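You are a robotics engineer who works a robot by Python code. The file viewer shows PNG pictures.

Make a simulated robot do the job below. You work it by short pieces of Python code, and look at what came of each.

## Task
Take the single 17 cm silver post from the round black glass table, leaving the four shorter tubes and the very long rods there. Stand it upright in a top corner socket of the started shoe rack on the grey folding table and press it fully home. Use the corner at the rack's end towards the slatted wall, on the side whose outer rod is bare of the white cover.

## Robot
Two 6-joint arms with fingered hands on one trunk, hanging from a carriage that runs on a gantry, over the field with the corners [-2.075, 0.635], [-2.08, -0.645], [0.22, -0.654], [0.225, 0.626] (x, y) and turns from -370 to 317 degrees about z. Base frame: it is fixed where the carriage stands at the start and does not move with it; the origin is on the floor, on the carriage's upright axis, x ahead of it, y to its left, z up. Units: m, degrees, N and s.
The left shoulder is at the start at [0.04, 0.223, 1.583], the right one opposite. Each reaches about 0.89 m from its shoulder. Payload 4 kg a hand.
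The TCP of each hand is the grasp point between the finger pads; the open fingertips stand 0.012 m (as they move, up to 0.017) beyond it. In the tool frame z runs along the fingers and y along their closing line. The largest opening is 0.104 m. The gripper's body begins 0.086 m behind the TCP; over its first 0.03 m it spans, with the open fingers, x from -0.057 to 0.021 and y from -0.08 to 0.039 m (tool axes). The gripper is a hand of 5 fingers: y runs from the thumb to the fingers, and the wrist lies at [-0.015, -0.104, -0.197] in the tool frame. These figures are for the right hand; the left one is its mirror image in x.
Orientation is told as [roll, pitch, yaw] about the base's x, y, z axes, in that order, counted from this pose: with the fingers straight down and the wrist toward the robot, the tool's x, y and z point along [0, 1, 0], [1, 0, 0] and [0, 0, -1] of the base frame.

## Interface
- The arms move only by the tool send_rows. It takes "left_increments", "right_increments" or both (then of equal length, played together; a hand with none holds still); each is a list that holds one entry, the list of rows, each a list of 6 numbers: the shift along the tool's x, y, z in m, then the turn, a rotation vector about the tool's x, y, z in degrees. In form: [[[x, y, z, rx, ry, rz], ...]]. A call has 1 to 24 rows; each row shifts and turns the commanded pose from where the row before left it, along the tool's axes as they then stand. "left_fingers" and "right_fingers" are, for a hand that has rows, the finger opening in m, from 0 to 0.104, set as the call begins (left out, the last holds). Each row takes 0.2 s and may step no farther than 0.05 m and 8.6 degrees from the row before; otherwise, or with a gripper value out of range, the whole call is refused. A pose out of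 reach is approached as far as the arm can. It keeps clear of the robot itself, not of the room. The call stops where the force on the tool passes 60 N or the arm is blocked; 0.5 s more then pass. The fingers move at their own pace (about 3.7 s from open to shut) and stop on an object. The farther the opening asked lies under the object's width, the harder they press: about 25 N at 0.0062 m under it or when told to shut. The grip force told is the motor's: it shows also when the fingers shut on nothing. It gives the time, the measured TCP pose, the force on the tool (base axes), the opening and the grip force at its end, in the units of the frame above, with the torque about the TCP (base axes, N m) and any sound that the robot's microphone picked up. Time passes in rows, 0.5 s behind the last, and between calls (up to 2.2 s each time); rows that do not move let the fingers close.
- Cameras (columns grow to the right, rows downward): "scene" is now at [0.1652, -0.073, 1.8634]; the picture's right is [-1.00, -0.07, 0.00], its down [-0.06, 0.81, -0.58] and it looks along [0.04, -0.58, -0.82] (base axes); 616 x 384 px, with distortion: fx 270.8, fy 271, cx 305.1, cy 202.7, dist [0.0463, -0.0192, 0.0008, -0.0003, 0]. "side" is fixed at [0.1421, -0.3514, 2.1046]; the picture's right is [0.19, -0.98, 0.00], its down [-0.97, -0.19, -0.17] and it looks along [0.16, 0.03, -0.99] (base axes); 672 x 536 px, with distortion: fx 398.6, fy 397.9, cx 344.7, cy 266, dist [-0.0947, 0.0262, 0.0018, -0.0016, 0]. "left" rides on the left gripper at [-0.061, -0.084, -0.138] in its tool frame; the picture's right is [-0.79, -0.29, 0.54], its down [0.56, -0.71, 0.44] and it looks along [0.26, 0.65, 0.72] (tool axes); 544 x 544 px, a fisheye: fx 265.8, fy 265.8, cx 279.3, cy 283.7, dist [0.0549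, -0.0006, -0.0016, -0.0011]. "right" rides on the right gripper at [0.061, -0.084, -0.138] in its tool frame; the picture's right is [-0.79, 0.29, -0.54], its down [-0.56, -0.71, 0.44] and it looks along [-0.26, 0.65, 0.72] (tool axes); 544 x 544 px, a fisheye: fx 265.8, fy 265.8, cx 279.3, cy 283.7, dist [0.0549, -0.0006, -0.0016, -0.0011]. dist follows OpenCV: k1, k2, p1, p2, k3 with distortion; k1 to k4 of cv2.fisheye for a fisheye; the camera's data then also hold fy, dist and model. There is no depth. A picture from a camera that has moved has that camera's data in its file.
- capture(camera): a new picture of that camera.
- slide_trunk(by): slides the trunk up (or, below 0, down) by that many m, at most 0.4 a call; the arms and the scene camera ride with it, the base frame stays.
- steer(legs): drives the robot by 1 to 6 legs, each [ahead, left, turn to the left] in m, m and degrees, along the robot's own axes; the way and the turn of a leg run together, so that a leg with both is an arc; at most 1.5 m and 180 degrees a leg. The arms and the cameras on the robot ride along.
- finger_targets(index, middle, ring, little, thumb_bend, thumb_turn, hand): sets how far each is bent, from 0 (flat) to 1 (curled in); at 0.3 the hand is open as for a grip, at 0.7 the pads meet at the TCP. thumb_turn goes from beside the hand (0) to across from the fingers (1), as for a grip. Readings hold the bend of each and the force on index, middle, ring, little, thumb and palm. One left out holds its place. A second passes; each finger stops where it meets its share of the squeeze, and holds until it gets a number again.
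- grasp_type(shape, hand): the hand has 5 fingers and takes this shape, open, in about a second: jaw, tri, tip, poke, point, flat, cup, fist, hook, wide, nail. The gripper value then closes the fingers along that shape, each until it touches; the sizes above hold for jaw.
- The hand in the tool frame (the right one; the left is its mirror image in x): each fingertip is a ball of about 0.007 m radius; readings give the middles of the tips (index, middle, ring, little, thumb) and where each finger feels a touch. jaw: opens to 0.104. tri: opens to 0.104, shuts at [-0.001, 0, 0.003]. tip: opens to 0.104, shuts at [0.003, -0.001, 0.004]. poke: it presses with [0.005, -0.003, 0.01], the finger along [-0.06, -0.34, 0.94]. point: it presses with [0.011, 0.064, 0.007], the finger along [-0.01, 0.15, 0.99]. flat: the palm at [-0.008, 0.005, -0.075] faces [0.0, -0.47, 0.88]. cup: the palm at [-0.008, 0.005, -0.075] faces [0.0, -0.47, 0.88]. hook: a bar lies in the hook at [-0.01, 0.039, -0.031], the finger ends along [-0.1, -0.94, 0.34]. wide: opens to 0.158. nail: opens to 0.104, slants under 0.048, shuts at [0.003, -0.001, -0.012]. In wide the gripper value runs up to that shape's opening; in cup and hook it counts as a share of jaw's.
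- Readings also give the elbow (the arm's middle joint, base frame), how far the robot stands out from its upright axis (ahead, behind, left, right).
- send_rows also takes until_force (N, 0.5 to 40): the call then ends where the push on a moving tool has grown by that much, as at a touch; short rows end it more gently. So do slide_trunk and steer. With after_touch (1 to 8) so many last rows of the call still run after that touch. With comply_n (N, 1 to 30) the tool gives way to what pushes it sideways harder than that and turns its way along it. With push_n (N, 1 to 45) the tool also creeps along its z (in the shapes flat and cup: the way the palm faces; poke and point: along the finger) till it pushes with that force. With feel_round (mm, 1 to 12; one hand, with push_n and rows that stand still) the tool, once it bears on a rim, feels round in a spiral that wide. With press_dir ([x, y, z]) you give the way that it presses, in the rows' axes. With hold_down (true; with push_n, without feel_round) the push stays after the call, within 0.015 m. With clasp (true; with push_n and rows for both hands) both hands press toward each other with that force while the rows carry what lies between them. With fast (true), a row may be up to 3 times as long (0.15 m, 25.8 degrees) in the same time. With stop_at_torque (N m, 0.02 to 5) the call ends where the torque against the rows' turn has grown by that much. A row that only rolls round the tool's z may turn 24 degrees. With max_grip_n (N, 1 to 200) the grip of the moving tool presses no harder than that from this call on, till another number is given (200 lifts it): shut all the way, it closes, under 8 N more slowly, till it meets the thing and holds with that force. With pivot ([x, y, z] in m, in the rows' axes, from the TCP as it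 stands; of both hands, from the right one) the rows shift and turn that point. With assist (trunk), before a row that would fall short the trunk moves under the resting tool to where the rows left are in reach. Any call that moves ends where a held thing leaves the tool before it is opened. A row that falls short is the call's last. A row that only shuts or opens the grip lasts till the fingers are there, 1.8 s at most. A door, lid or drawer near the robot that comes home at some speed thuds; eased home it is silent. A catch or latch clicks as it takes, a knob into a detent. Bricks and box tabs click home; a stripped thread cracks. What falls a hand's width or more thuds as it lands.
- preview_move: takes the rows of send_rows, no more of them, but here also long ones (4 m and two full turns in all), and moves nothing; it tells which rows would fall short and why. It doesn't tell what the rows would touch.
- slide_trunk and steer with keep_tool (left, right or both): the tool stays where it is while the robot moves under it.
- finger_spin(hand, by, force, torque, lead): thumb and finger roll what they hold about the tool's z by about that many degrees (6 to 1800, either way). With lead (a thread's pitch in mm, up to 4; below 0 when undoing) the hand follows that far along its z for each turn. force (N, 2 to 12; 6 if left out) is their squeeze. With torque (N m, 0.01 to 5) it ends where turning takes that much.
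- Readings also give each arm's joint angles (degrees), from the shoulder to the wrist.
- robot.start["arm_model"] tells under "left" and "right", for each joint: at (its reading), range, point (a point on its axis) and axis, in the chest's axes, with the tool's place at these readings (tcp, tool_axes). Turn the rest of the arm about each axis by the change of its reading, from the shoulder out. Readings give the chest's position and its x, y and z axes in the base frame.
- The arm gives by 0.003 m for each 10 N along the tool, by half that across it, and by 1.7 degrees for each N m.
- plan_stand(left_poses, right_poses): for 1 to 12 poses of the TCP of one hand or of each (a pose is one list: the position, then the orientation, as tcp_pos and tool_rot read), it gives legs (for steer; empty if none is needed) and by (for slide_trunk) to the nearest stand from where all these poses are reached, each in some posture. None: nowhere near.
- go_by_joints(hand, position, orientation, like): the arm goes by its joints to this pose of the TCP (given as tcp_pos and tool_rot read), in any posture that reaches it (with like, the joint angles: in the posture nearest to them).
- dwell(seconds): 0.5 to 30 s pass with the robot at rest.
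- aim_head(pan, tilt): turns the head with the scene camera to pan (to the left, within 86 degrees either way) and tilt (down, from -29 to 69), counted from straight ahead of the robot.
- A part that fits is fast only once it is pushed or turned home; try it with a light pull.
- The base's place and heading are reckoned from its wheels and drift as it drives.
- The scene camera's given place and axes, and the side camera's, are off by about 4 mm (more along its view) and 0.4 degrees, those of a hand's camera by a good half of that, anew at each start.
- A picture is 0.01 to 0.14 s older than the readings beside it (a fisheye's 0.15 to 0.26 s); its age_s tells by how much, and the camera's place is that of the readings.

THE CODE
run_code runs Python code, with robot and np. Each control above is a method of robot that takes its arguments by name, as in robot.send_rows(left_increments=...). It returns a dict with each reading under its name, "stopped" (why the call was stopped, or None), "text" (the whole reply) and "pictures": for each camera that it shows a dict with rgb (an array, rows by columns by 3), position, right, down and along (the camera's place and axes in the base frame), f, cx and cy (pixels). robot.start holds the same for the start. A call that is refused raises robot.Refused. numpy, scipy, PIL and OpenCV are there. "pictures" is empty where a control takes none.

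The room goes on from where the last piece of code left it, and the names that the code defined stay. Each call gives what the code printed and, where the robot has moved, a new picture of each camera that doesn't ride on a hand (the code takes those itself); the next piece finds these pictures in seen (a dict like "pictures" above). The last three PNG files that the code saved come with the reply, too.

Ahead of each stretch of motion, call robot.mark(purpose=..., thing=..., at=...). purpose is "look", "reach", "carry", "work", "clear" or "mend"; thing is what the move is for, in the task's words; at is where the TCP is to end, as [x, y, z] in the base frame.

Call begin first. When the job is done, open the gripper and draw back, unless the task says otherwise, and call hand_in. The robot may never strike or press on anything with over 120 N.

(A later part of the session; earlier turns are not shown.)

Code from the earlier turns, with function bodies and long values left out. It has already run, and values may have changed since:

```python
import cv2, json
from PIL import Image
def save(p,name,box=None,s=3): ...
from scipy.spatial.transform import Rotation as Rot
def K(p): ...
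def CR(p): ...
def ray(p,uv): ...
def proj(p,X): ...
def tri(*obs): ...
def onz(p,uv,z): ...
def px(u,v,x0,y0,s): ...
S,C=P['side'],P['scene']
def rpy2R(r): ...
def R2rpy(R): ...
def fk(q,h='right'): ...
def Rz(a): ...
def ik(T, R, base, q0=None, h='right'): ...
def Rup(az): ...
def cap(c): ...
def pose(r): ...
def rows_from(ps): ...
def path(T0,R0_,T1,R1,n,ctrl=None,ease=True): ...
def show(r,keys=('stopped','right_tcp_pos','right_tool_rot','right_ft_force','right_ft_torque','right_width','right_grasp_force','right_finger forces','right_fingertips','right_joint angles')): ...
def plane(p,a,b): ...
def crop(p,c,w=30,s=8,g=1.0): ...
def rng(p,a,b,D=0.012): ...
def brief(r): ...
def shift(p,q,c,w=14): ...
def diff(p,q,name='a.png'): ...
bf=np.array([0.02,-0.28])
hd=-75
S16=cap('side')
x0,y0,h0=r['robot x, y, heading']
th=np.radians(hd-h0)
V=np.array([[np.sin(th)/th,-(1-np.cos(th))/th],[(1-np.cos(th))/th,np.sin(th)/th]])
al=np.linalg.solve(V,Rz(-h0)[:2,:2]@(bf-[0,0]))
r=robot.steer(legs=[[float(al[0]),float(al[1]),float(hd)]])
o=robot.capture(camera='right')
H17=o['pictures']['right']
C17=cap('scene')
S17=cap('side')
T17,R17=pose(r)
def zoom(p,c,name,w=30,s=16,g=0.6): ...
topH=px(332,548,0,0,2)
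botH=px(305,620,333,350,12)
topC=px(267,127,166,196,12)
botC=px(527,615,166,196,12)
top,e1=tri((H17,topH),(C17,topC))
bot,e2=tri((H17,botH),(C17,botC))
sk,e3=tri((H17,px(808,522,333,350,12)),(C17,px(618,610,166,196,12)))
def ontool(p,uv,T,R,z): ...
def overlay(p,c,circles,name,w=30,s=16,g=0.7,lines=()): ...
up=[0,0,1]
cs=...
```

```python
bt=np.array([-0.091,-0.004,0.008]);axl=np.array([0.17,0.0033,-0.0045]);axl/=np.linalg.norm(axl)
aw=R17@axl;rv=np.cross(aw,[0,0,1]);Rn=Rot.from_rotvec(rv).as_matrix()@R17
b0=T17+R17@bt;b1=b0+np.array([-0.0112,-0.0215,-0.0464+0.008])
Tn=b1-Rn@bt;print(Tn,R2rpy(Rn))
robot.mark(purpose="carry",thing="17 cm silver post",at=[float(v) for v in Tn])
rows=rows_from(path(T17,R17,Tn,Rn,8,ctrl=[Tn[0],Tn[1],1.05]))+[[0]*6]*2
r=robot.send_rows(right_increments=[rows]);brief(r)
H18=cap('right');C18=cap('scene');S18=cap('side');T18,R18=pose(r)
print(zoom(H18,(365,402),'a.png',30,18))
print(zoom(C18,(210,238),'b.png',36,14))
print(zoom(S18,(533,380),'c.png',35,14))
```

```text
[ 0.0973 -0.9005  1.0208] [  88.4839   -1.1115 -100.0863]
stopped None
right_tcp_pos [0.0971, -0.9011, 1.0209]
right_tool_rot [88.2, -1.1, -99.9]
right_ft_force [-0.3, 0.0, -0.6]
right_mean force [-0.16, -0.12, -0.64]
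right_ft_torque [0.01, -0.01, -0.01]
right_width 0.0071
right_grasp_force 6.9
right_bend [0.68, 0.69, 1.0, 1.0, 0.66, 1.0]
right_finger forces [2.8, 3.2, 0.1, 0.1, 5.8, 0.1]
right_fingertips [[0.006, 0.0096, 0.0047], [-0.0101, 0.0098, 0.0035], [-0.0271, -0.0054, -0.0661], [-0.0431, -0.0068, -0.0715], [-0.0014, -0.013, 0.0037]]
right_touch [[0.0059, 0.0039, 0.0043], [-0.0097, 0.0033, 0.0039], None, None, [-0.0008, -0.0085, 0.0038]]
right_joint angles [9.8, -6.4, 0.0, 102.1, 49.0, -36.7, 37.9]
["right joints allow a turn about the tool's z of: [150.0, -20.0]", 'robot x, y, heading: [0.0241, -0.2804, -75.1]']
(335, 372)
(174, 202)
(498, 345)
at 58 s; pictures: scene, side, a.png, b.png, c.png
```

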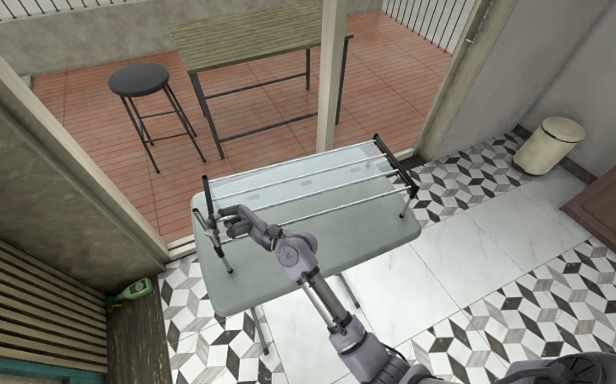

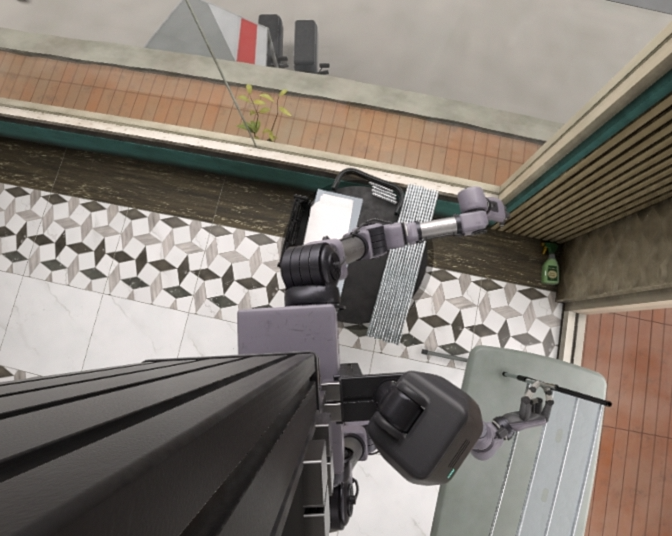

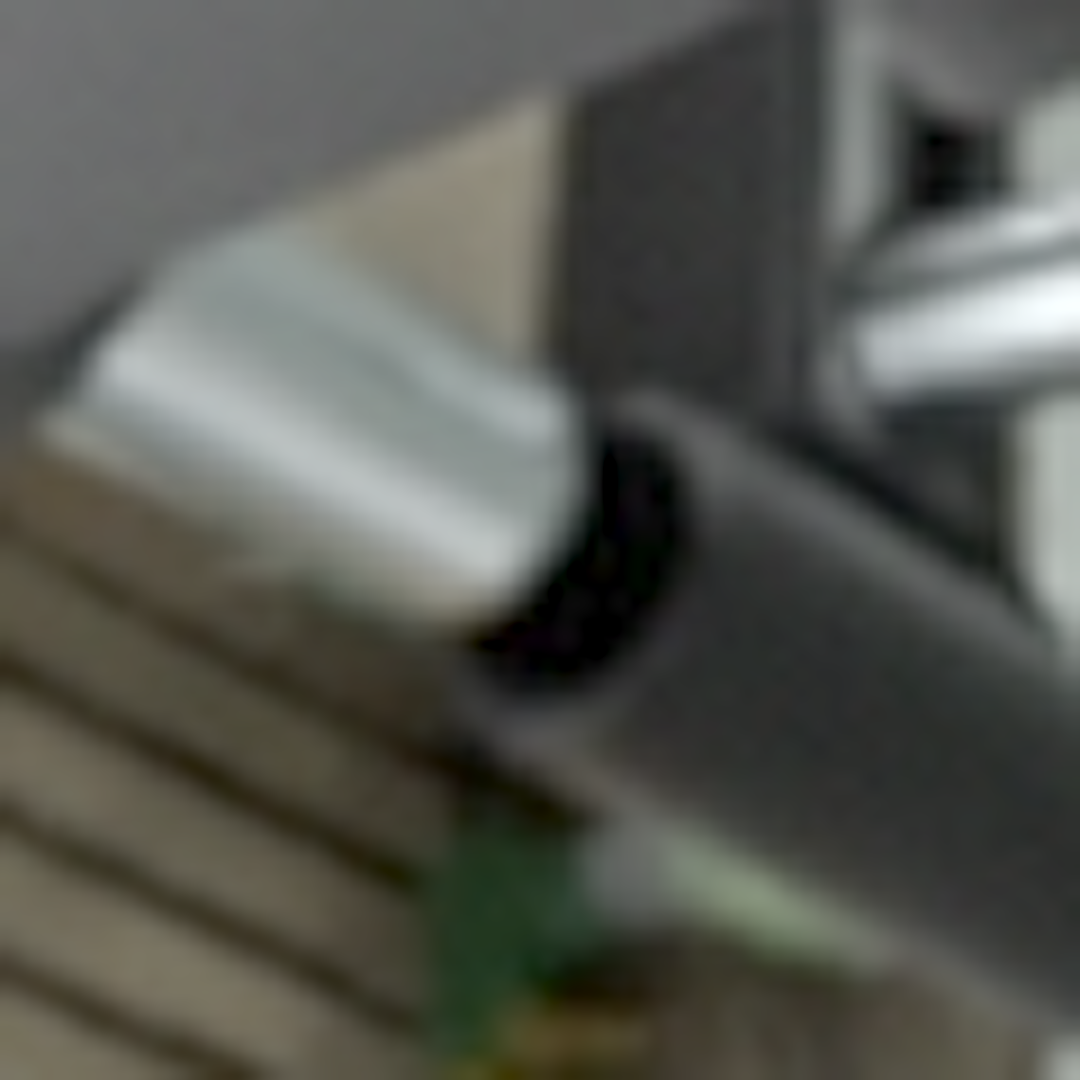

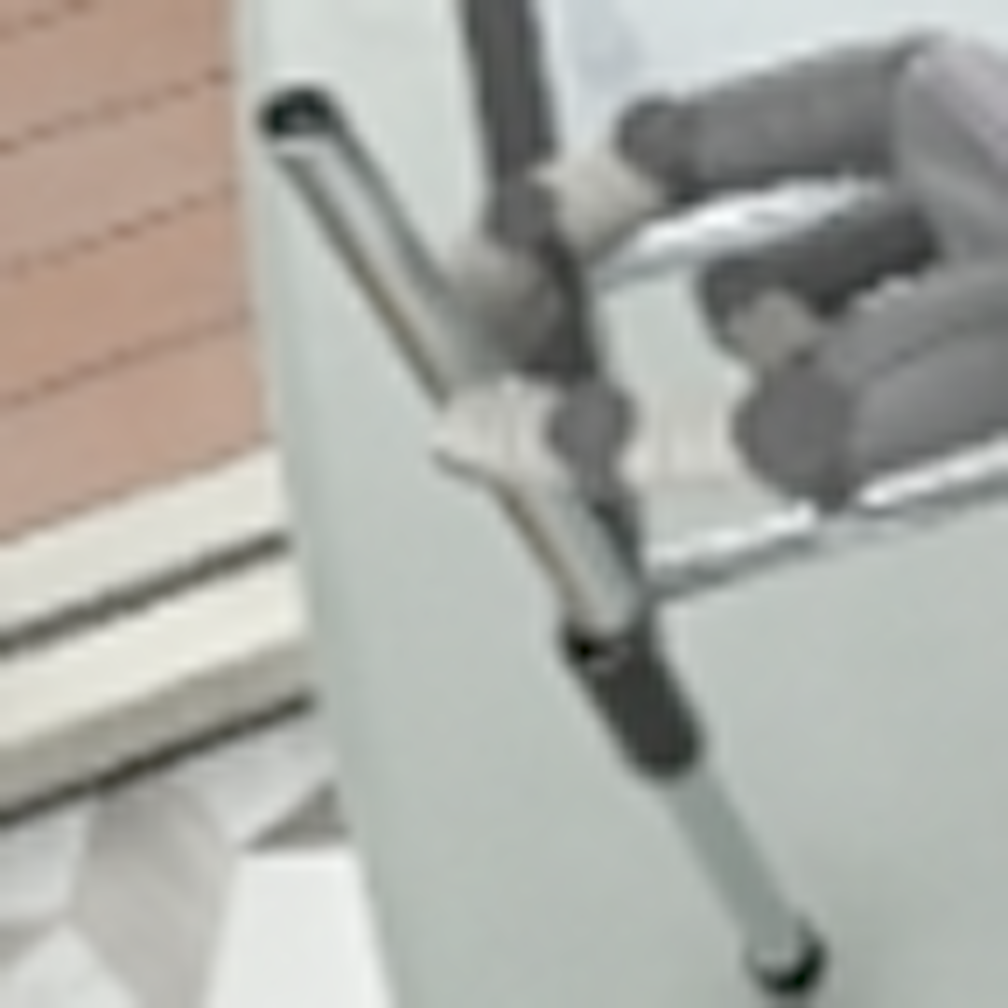

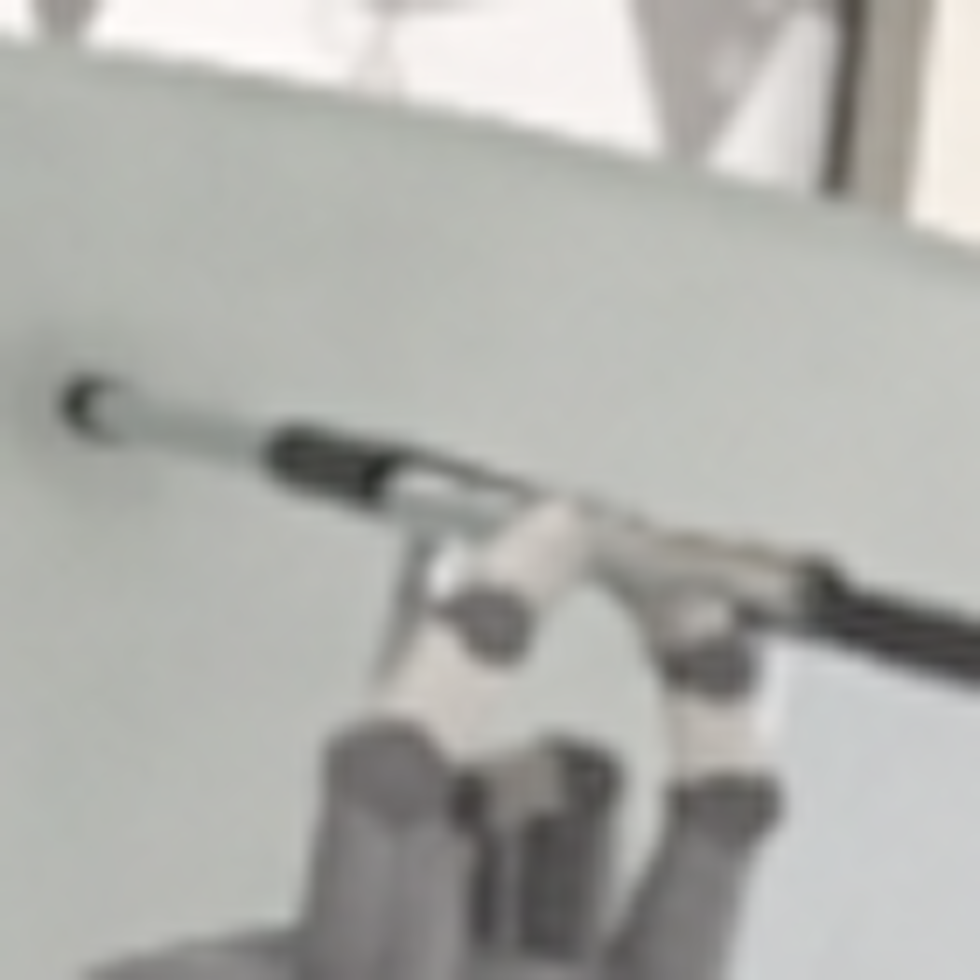

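```python
print(shift(H17,H18,(172,281),12))
r=robot.dwell(seconds=0.5);brief(r)
H19=cap('right');C19=cap('scene');T19,R19=pose(r)
print(shift(H18,H19,(172,281),12),shift(H18,H19,(352,395),8),shift(H18,H19,(380,410),12))
diff(H17,H19,'b.png')
print(zoom(H19,(365,402),'a.png',30,18))
print(zoom(C19,(210,238),'c.png',36,14))
```

```text
[-1.4925  2.3929]
stopped None
right_tcp_pos [0.097, -0.9011, 1.0209]
right_tool_rot [88.2, -1.1, -99.9]
right_ft_force [0.4, -0.2, -0.6]
right_mean force [0.02, -0.17, -0.5]
right_ft_torque [-0.02, -0.01, 0.0]
right_width 0.0072
right_grasp_force 7.2
right_bend [0.69, 0.69, 1.0, 1.0, 0.66, 1.0]
right_finger forces [3.2, 3.1, 0.0, 0.1, 6.3, 0.0]
right_fingertips [[0.006, 0.0096, 0.0047], [-0.0101, 0.0098, 0.0035], [-0.0271, -0.0054, -0.0661], [-0.0431, -0.0068, -0.0715], [-0.0014, -0.013, 0.0037]]
right_touch [[0.0066, 0.0044, 0.0053], [-0.0096, 0.0043, 0.0038], None, None, [-0.0011, -0.008, 0.0042]]
right_joint angles [9.8, -6.4, 0.0, 102.1, 49.0, -36.7, 37.9]
['robot x, y, heading: [0.0241, -0.2804, -75.1]']
[-0.0046 -0.0127] [-0.5132 -0.1969] [-0.6349 -0.3701]
(335, 372)
(174, 202)
at 59 s; pictures: scene, side, b.png, a.png, c.png
```

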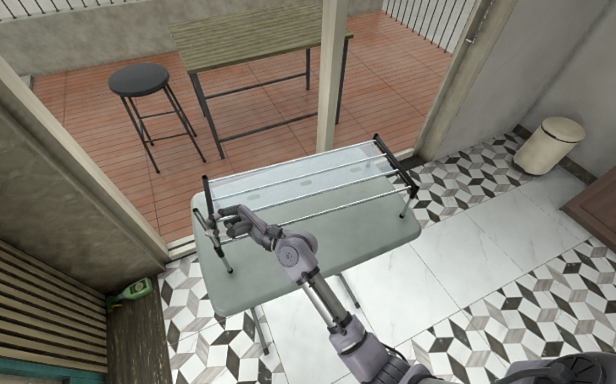

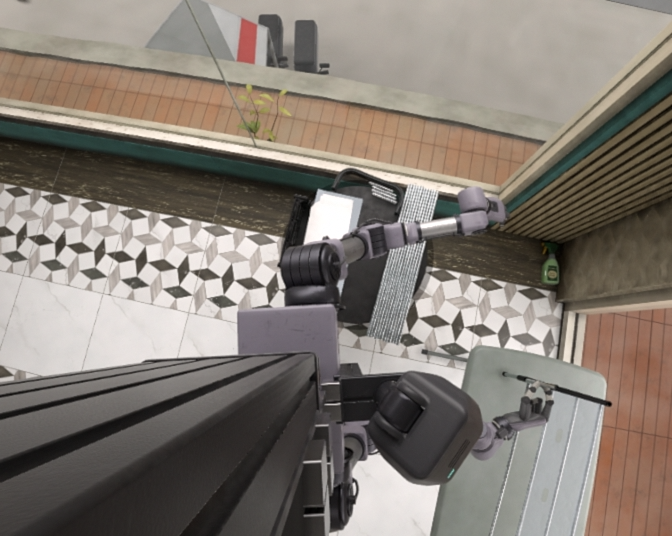

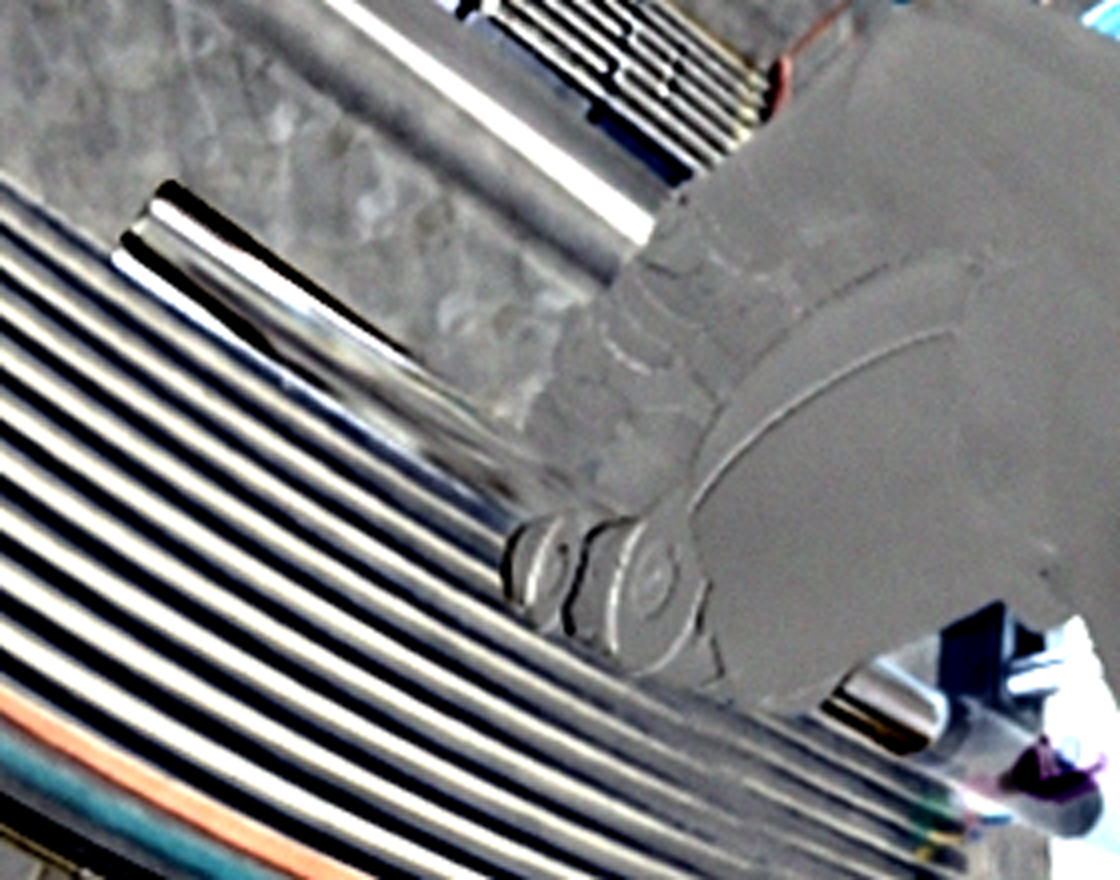

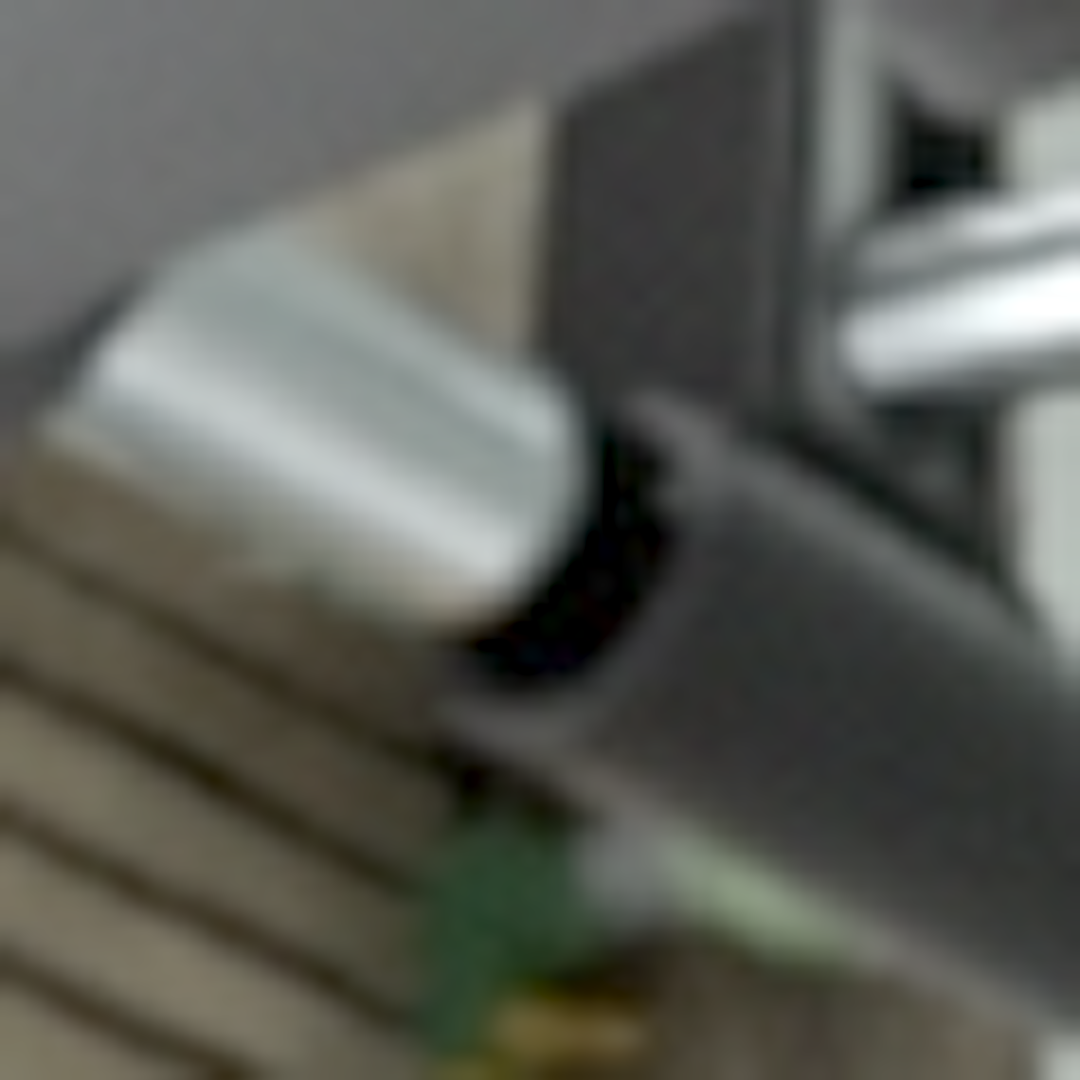

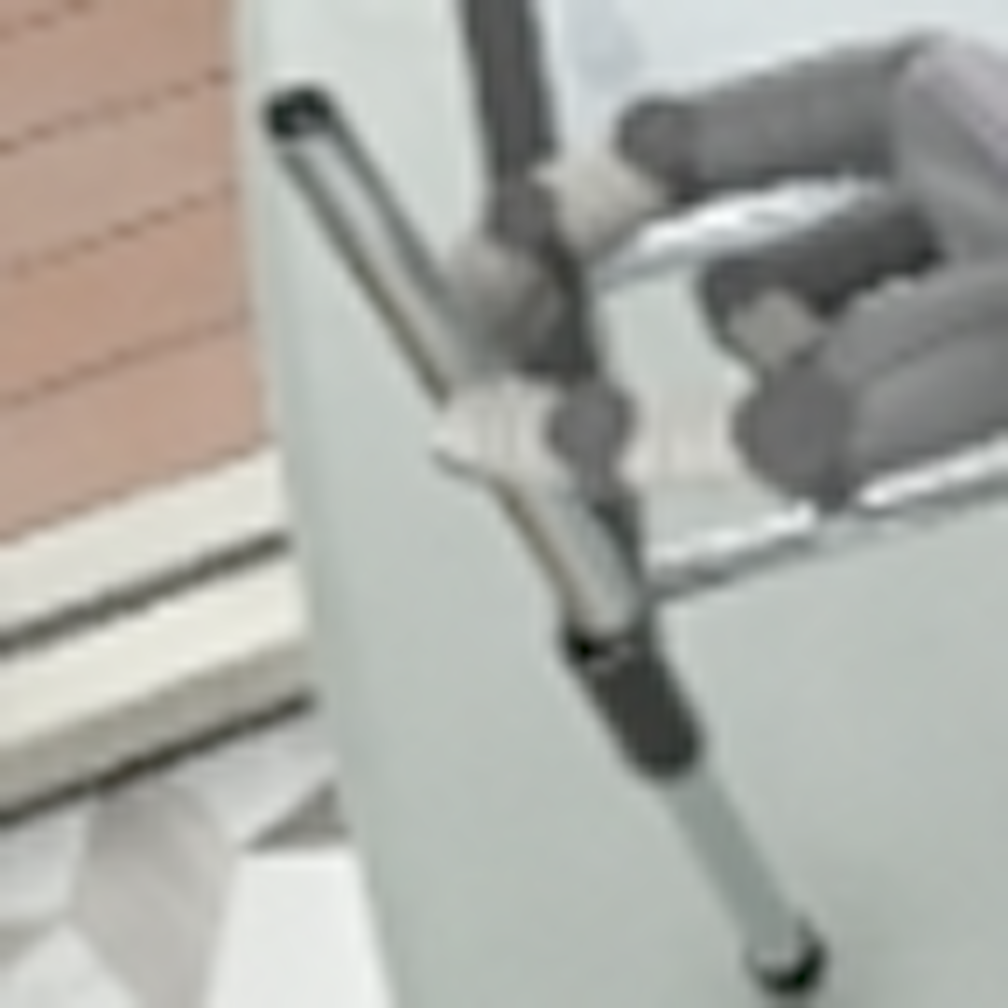

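```python
def strip(p,c,z0,z1,w=0.025,res=0.0003,g=0.7,grid=True):
    v=np.array(c)-p['position'];v[2]=0;v/=np.linalg.norm(v);s=np.cross(v,[0,0,1])
    us=np.arange(-w,w+1e-9,res);zs=np.arange(z1,z0,-res)
    X=np.array(c)[None,None]*[1,1,0]+us[None,:,None]*s+zs[:,None,None]*np.array([0,0,1.])
    uv=proj(p,X.reshape(-1,3)).reshape(len(zs),len(us),2).astype(np.float32)
    im=cv2.remap(p['rgb'].astype(np.float32)/255,uv[...,0],uv[...,1],cv2.INTER_CUBIC).clip(0,1)
    out=((im**g)*255).astype(np.uint8)
    if grid:
        for u in (-0.006,0.006): out[::3,int(round((u+w)/res))]=(255,0,0)
        for z in np.arange(np.ceil(z0*100)/100,z1,0.01):
            i=min(int(round((z1-z)/res)),len(zs)-1);out[i,:8]=(255,255,0)
            if round(z*100)%2==0: cv2.putText(out,'%.2f'%z,(8,i+3),0,0.33,(255,255,0),1)
    return out,s,us,zs,im
skH=px(566,552,335,372,18)
print(tri((H17,px(808,522,333,350,12)),(H19,skH)))
sk,e=tri((H19,skH),(C17,px(613,607,166,196,12)));print(sk,e)
bot,e=tri((H19,px(475,497,335,372,18)),(C19,px(604,607,174,202,14)));print(bot,e)
top,e=tri((H19,np.array(topH)+[-1.5,2.4]),(C19,px(298,112,174,202,14)));print(top,e)
c1=onz(C17,px(613,607,166,196,12),0.92);c2=onz(S,px(535,297,420,320,5),0.92);c3=onz(H19,skH,sk[2])
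ims=[strip(C17,c1,0.84,1.12),strip(C19,c1,0.84,1.12),strip(S16,c2,0.84,1.12),strip(seen['side'],c2,0.84,1.12),strip(H19,c3,0.84,1.12)]
print([i[1] for i in ims])
save(np.hstack([i[0] for i in ims]),'a.png',None,1.4)
```

```text
(array([ 0.1095, -0.9068,  0.911 ]), [np.float64(0.0011272189223062166), np.float64(0.0011272189223061125)])
[ 0.1062 -0.9058  0.9162] [np.float64(0.0008164376835234368), np.float64(0.0008164376835234787)]
[ 0.1035 -0.9036  0.9266] [np.float64(0.000876916492566204), np.float64(0.0008769164925661663)]
[ 0.1057 -0.8994  1.1014] [np.float64(0.0003157665759139175), np.float64(0.0003157665759139431)]
[array([-0.9845, -0.1754,  0.    ]), array([-0.9843, -0.1763,  0.    ]), array([-0.9984,  0.0567,  0.    ]), array([-0.9984,  0.0567,  0.    ]), array([-0.6523, -0.7579,  0.    ])]
at 59 s; pictures: a.png
```

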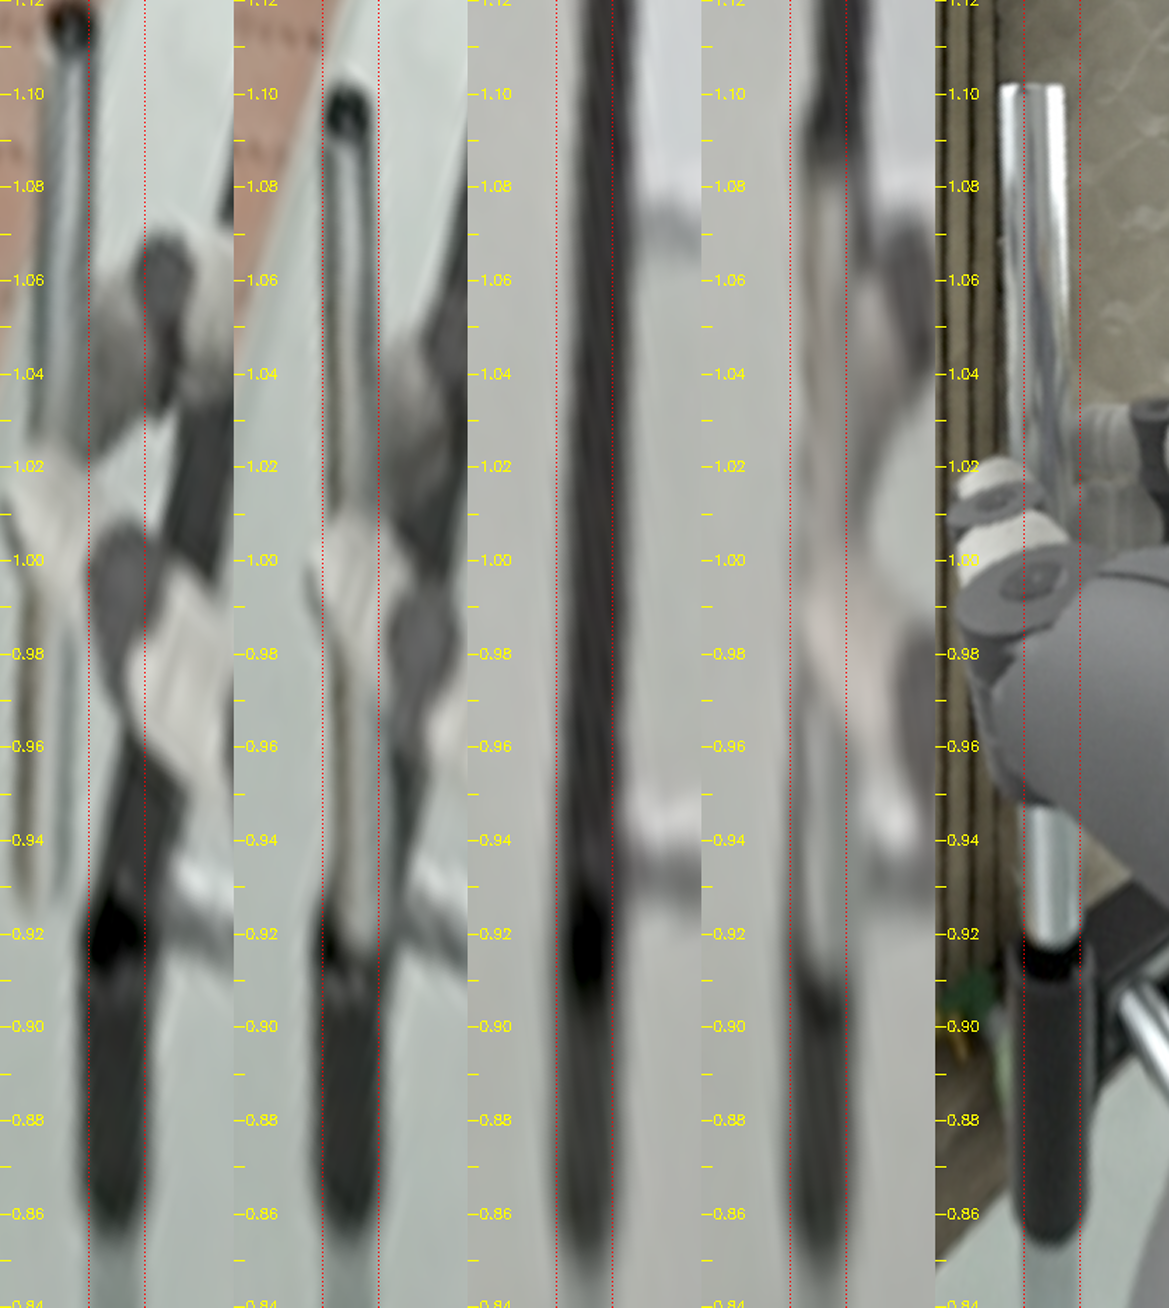

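```python
def nudge(r,dfoot,lean=(0,0),n=4,tail=2,pivot=None,**kw):
    T,R=pose(r);pv=bt if pivot is None else np.array(pivot)
    a=np.array([lean[0],lean[1],1.]);rv=np.cross(a/np.linalg.norm(a),[0,0,1])
    Rn=Rot.from_rotvec(rv).as_matrix()@R;Tn=T+R@pv+np.array(dfoot)-Rn@pv
    return robot.send_rows(right_increments=[rows_from(path(T,R,Tn,Rn,n,ease=False))+[[0]*6]*tail],**kw)
def strips(name='a.png',z0=0.84,z1=1.12,s=1.4):
    H,Cc,Ss=cap('right'),cap('scene'),cap('side')
    ims=[strip(Cc,c1,z0,z1),strip(Ss,c2,z0,z1),strip(H,c3,z0,z1)]
    save(np.hstack([i[0] for i in ims]),name,None,s);return H,Cc,Ss
robot.mark(purpose="carry",thing="17 cm silver post",at=[0.099,-0.905,0.995])
r=nudge(r,[0.0031,-0.0021,-0.007],(0.010,0.022),n=4,tail=3);brief(r)
H20,C20,S20=strips()
print(shift(H19,H20,(172,281),12))
print(zoom(H20,(365,402),'b.png',30,18))
```

```text
stopped None
right_tcp_pos [0.0998, -0.9041, 1.0141]
right_tool_rot [88.7, 0.5, -100.0]
right_ft_force [-0.3, 0.8, -1.0]
right_mean force [0.43, -0.05, -0.38]
right_ft_torque [-0.02, -0.03, 0.0]
right_width 0.0073
right_grasp_force 6.7
right_bend [0.69, 0.69, 1.0, 1.0, 0.66, 1.0]
right_finger forces [3.4, 3.0, 0.1, 0.0, 6.2, 0.1]
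right_fingertips [[0.006, 0.0096, 0.0047], [-0.0101, 0.0098, 0.0035], [-0.0271, -0.0054, -0.0661], [-0.0431, -0.0068, -0.0715], [-0.0014, -0.013, 0.0037]]
right_touch [[0.006, 0.0046, 0.004], [-0.0101, 0.0035, 0.0043], None, None, [-0.001, -0.0079, 0.0033]]
right_joint angles [10.5, -6.4, 0.0, 100.2, 49.6, -36.3, 38.4]
["right joints allow a turn about the tool's z of: [150.0, -20.0]", 'robot x, y, heading: [0.0241, -0.2804, -75.1]']
[ 1.3308 -2.3468]
(335, 372)
at 60 s; pictures: scene, side, a.png, b.png
```

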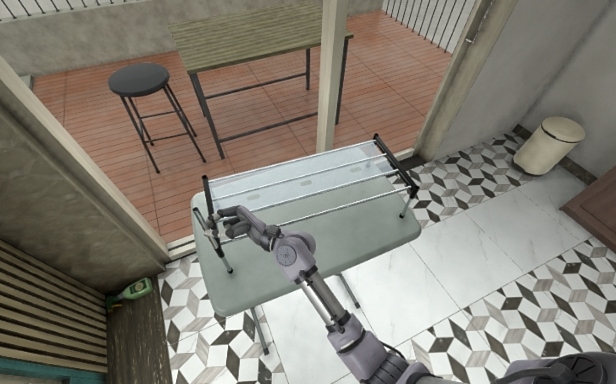

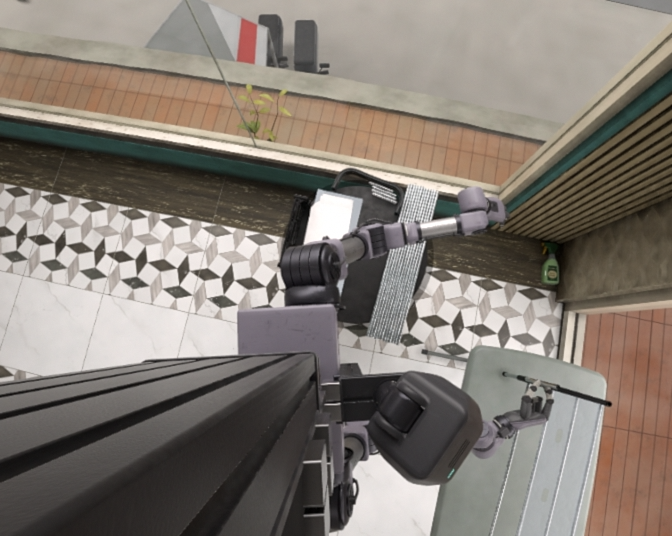

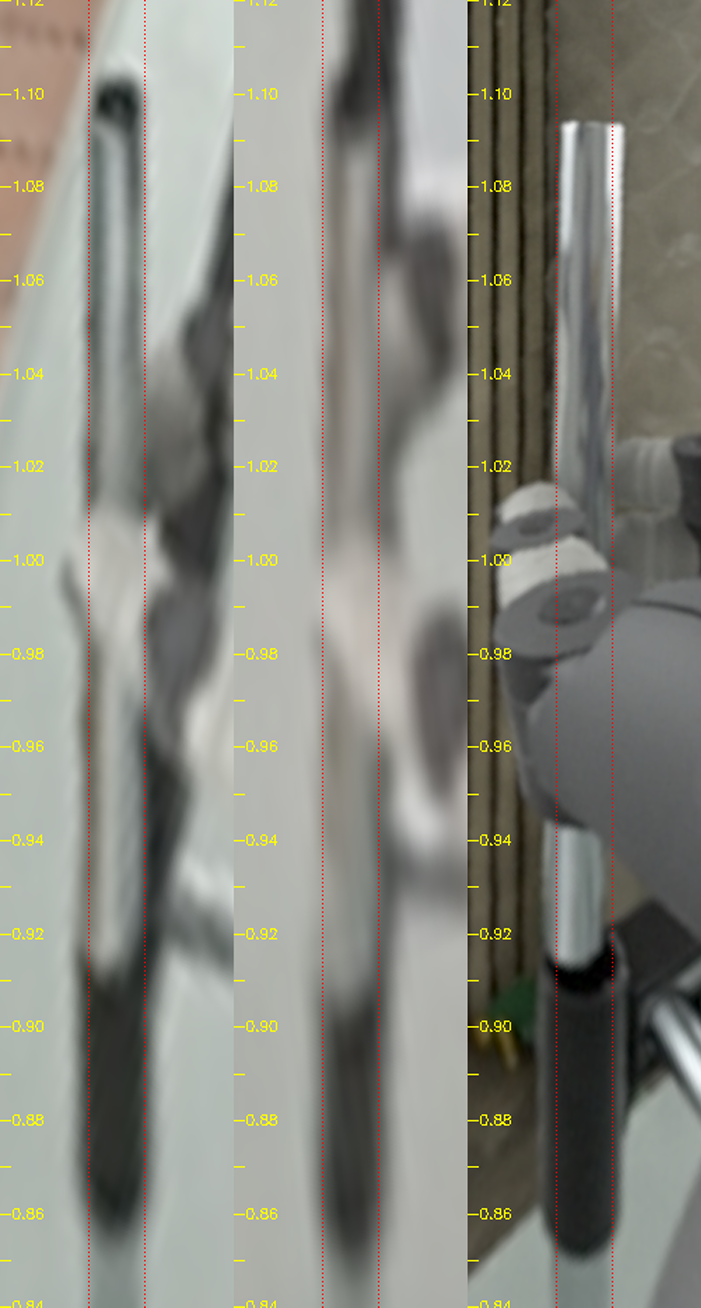

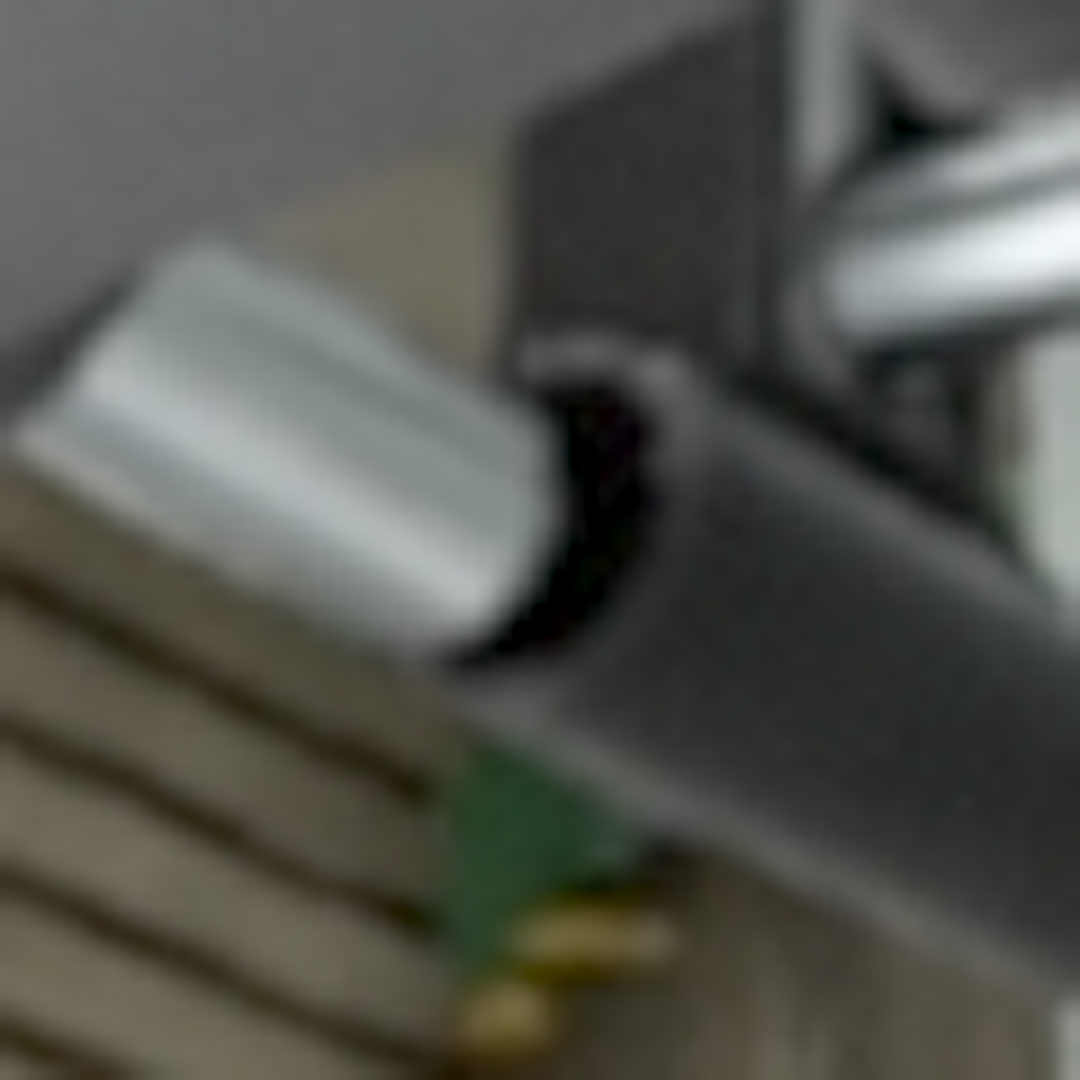

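```python
r=nudge(r,[0.0005,-0.0030,-0.0055],(0.0,-0.022),n=5,tail=2,until_force=2.5);brief(r)
H21,C21,S21=strips()
print(shift(H20,H21,(172,281),12))
print(zoom(H21,(365,402),'b.png',30,18))
```

```text
stopped None
right_tcp_pos [0.1012, -0.9059, 1.0099]
right_tool_rot [88.9, -0.7, -100.0]
right_ft_force [0.4, -0.5, 0.3]
right_mean force [0.04, 0.17, 0.86]
right_ft_torque [-0.01, 0.01, 0.0]
right_width 0.0073
right_grasp_force 6.9
right_bend [0.69, 0.69, 1.0, 1.0, 0.66, 1.0]
right_finger forces [3.4, 3.0, 0.0, 0.0, 6.2, 0.1]
right_fingertips [[0.006, 0.0096, 0.0047], [-0.0101, 0.0098, 0.0035], [-0.0271, -0.0054, -0.0661], [-0.0431, -0.0068, -0.0715], [-0.0014, -0.013, 0.0037]]
right_touch [[0.0057, 0.0042, 0.0038], [-0.0099, 0.0036, 0.0041], None, None, [-0.001, -0.0083, 0.004]]
right_joint angles [10.4, -6.0, 0.0, 99.1, 52.3, -34.9, 35.2]
["right joints allow a turn about the tool's z of: [160.0, -10.0]", 'robot x, y, heading: [0.0241, -0.2804, -75.1]']
[-0.0611 -0.2144]
(335, 372)
at 62 s; pictures: scene, side, a.png, b.png
```

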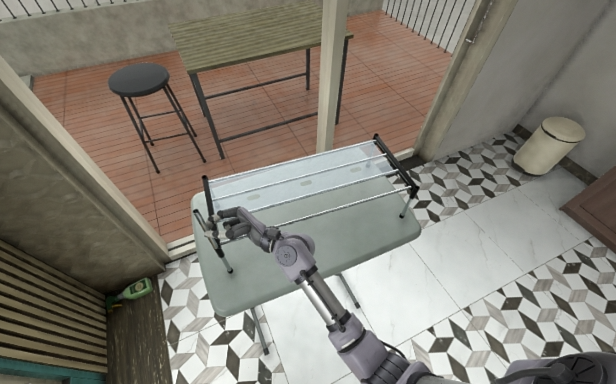

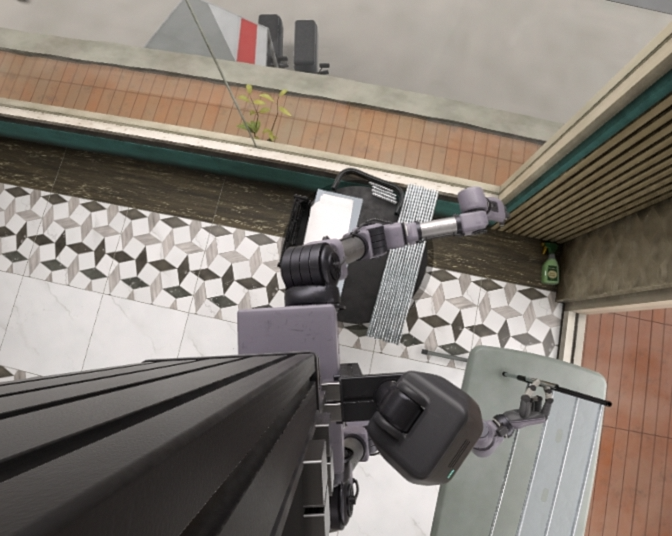

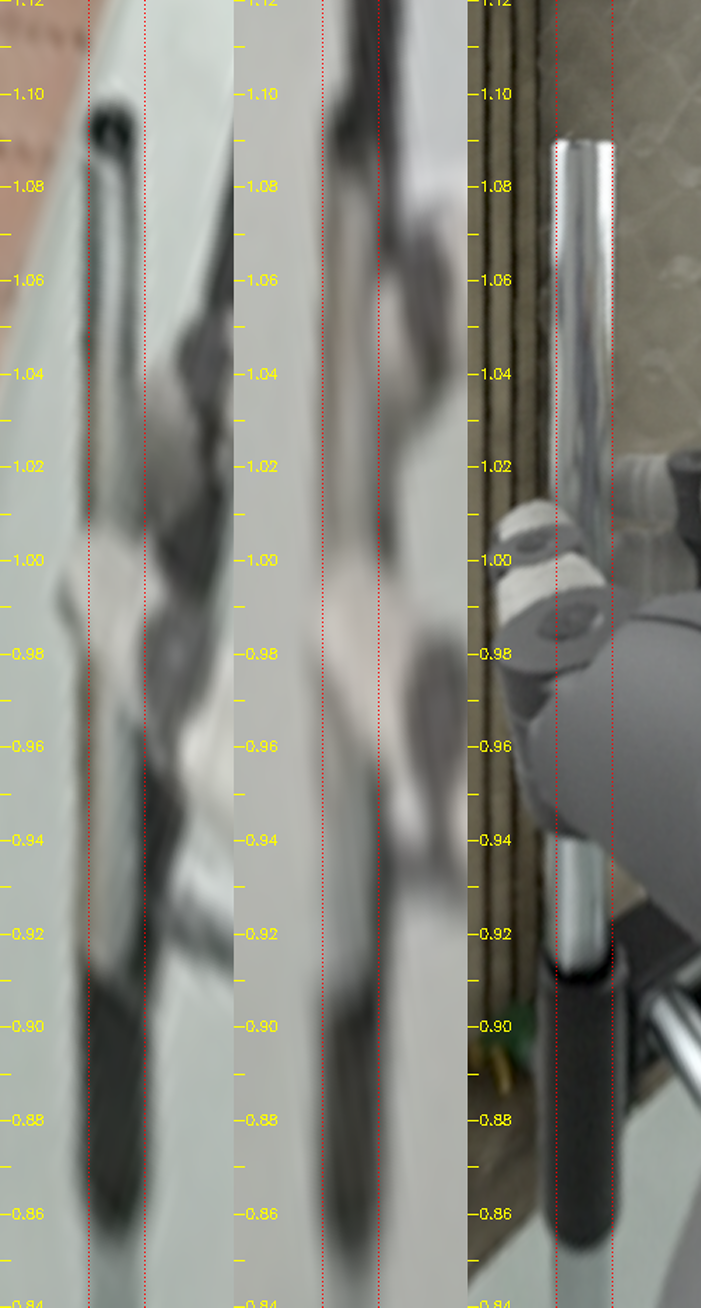

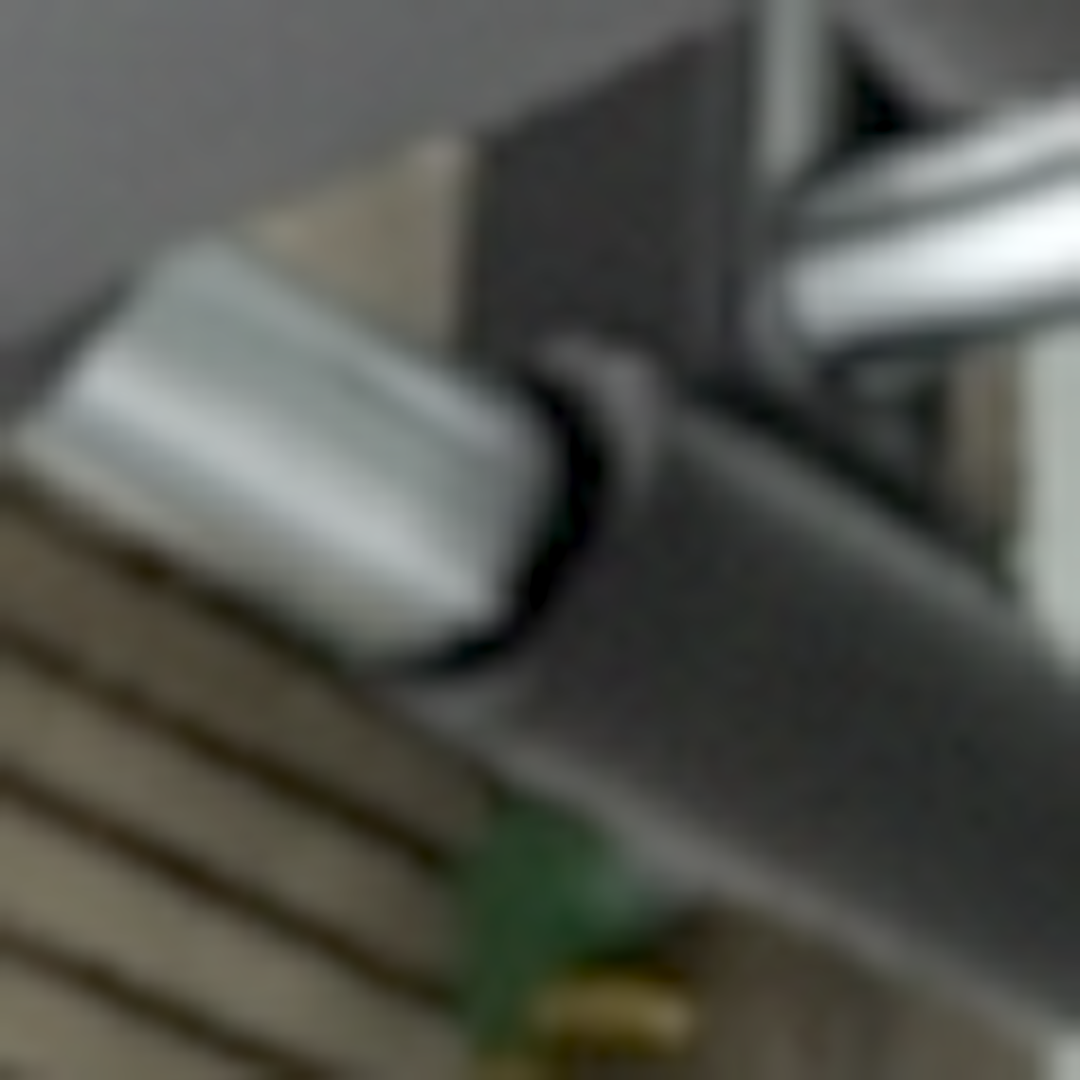

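```python
def wrows(r,ds):
    T,R=pose(r);return [[float(v) for v in R.T@np.array(d)]+[0,0,0] for d in ds]
robot.mark(purpose="work",thing="17 cm silver post into the top corner socket",at=[0.0995,-0.905,0.99])
ds=[[-0.0005,0.0003,0.0008],[-0.0006,0.0003,0.0002],[-0.0005,0.0003,0],[0,0,-0.0005]]+[[0,0,-0.001]]*7
r=robot.send_rows(right_increments=[wrows(r,ds)],until_force=2.5);brief(r)
H22,C22,S22=strips()
print(shift(H20,H22,(172,281),12))
print(zoom(H22,(365,402),'b.png',30,18))
```

```text
stopped stopped in row 8 (right hand): the force on the tool changed by as much as was asked; the commanded pose now lies on the row's line, as far along as the tool got
right_tcp_pos [0.0984, -0.906, 1.0085]
right_tool_rot [88.9, -0.7, -99.9]
right_ft_force [-0.5, -1.6, 0.7]
right_ft_torque [0.01, -0.01, 0.02]
right_width 0.0074
right_grasp_force 7.3
right_bend [0.69, 0.69, 1.0, 1.0, 0.66, 1.0]
right_finger forces [3.5, 2.9, 0.1, 0.0, 6.2, 0.0]
right_fingertips [[0.006, 0.0097, 0.0043], [-0.0101, 0.0098, 0.0035], [-0.0271, -0.0054, -0.0661], [-0.0431, -0.0068, -0.0715], [0.0004, -0.0134, 0.0034]]
right_touch [[0.0062, 0.0049, 0.004], [-0.0098, 0.0037, 0.0033], None, None, [-0.0004, -0.0085, 0.0033]]
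right_joint angles [10.2, -5.7, 0.0, 99.3, 52.7, -34.9, 35.2]
["right joints allow a turn about the tool's z of: [160.0, -10.0]", 'robot x, y, heading: [0.0241, -0.2804, -75.1]', "stopped in row 8 (right hand): the force on the tool changed by as much as was asked; the commanded pose now lies on the row's line, as far along as the tool got"]
[ 0.0103 -1.9912]
(335, 372)
at 64 s; pictures: scene, side, a.png, b.png
```

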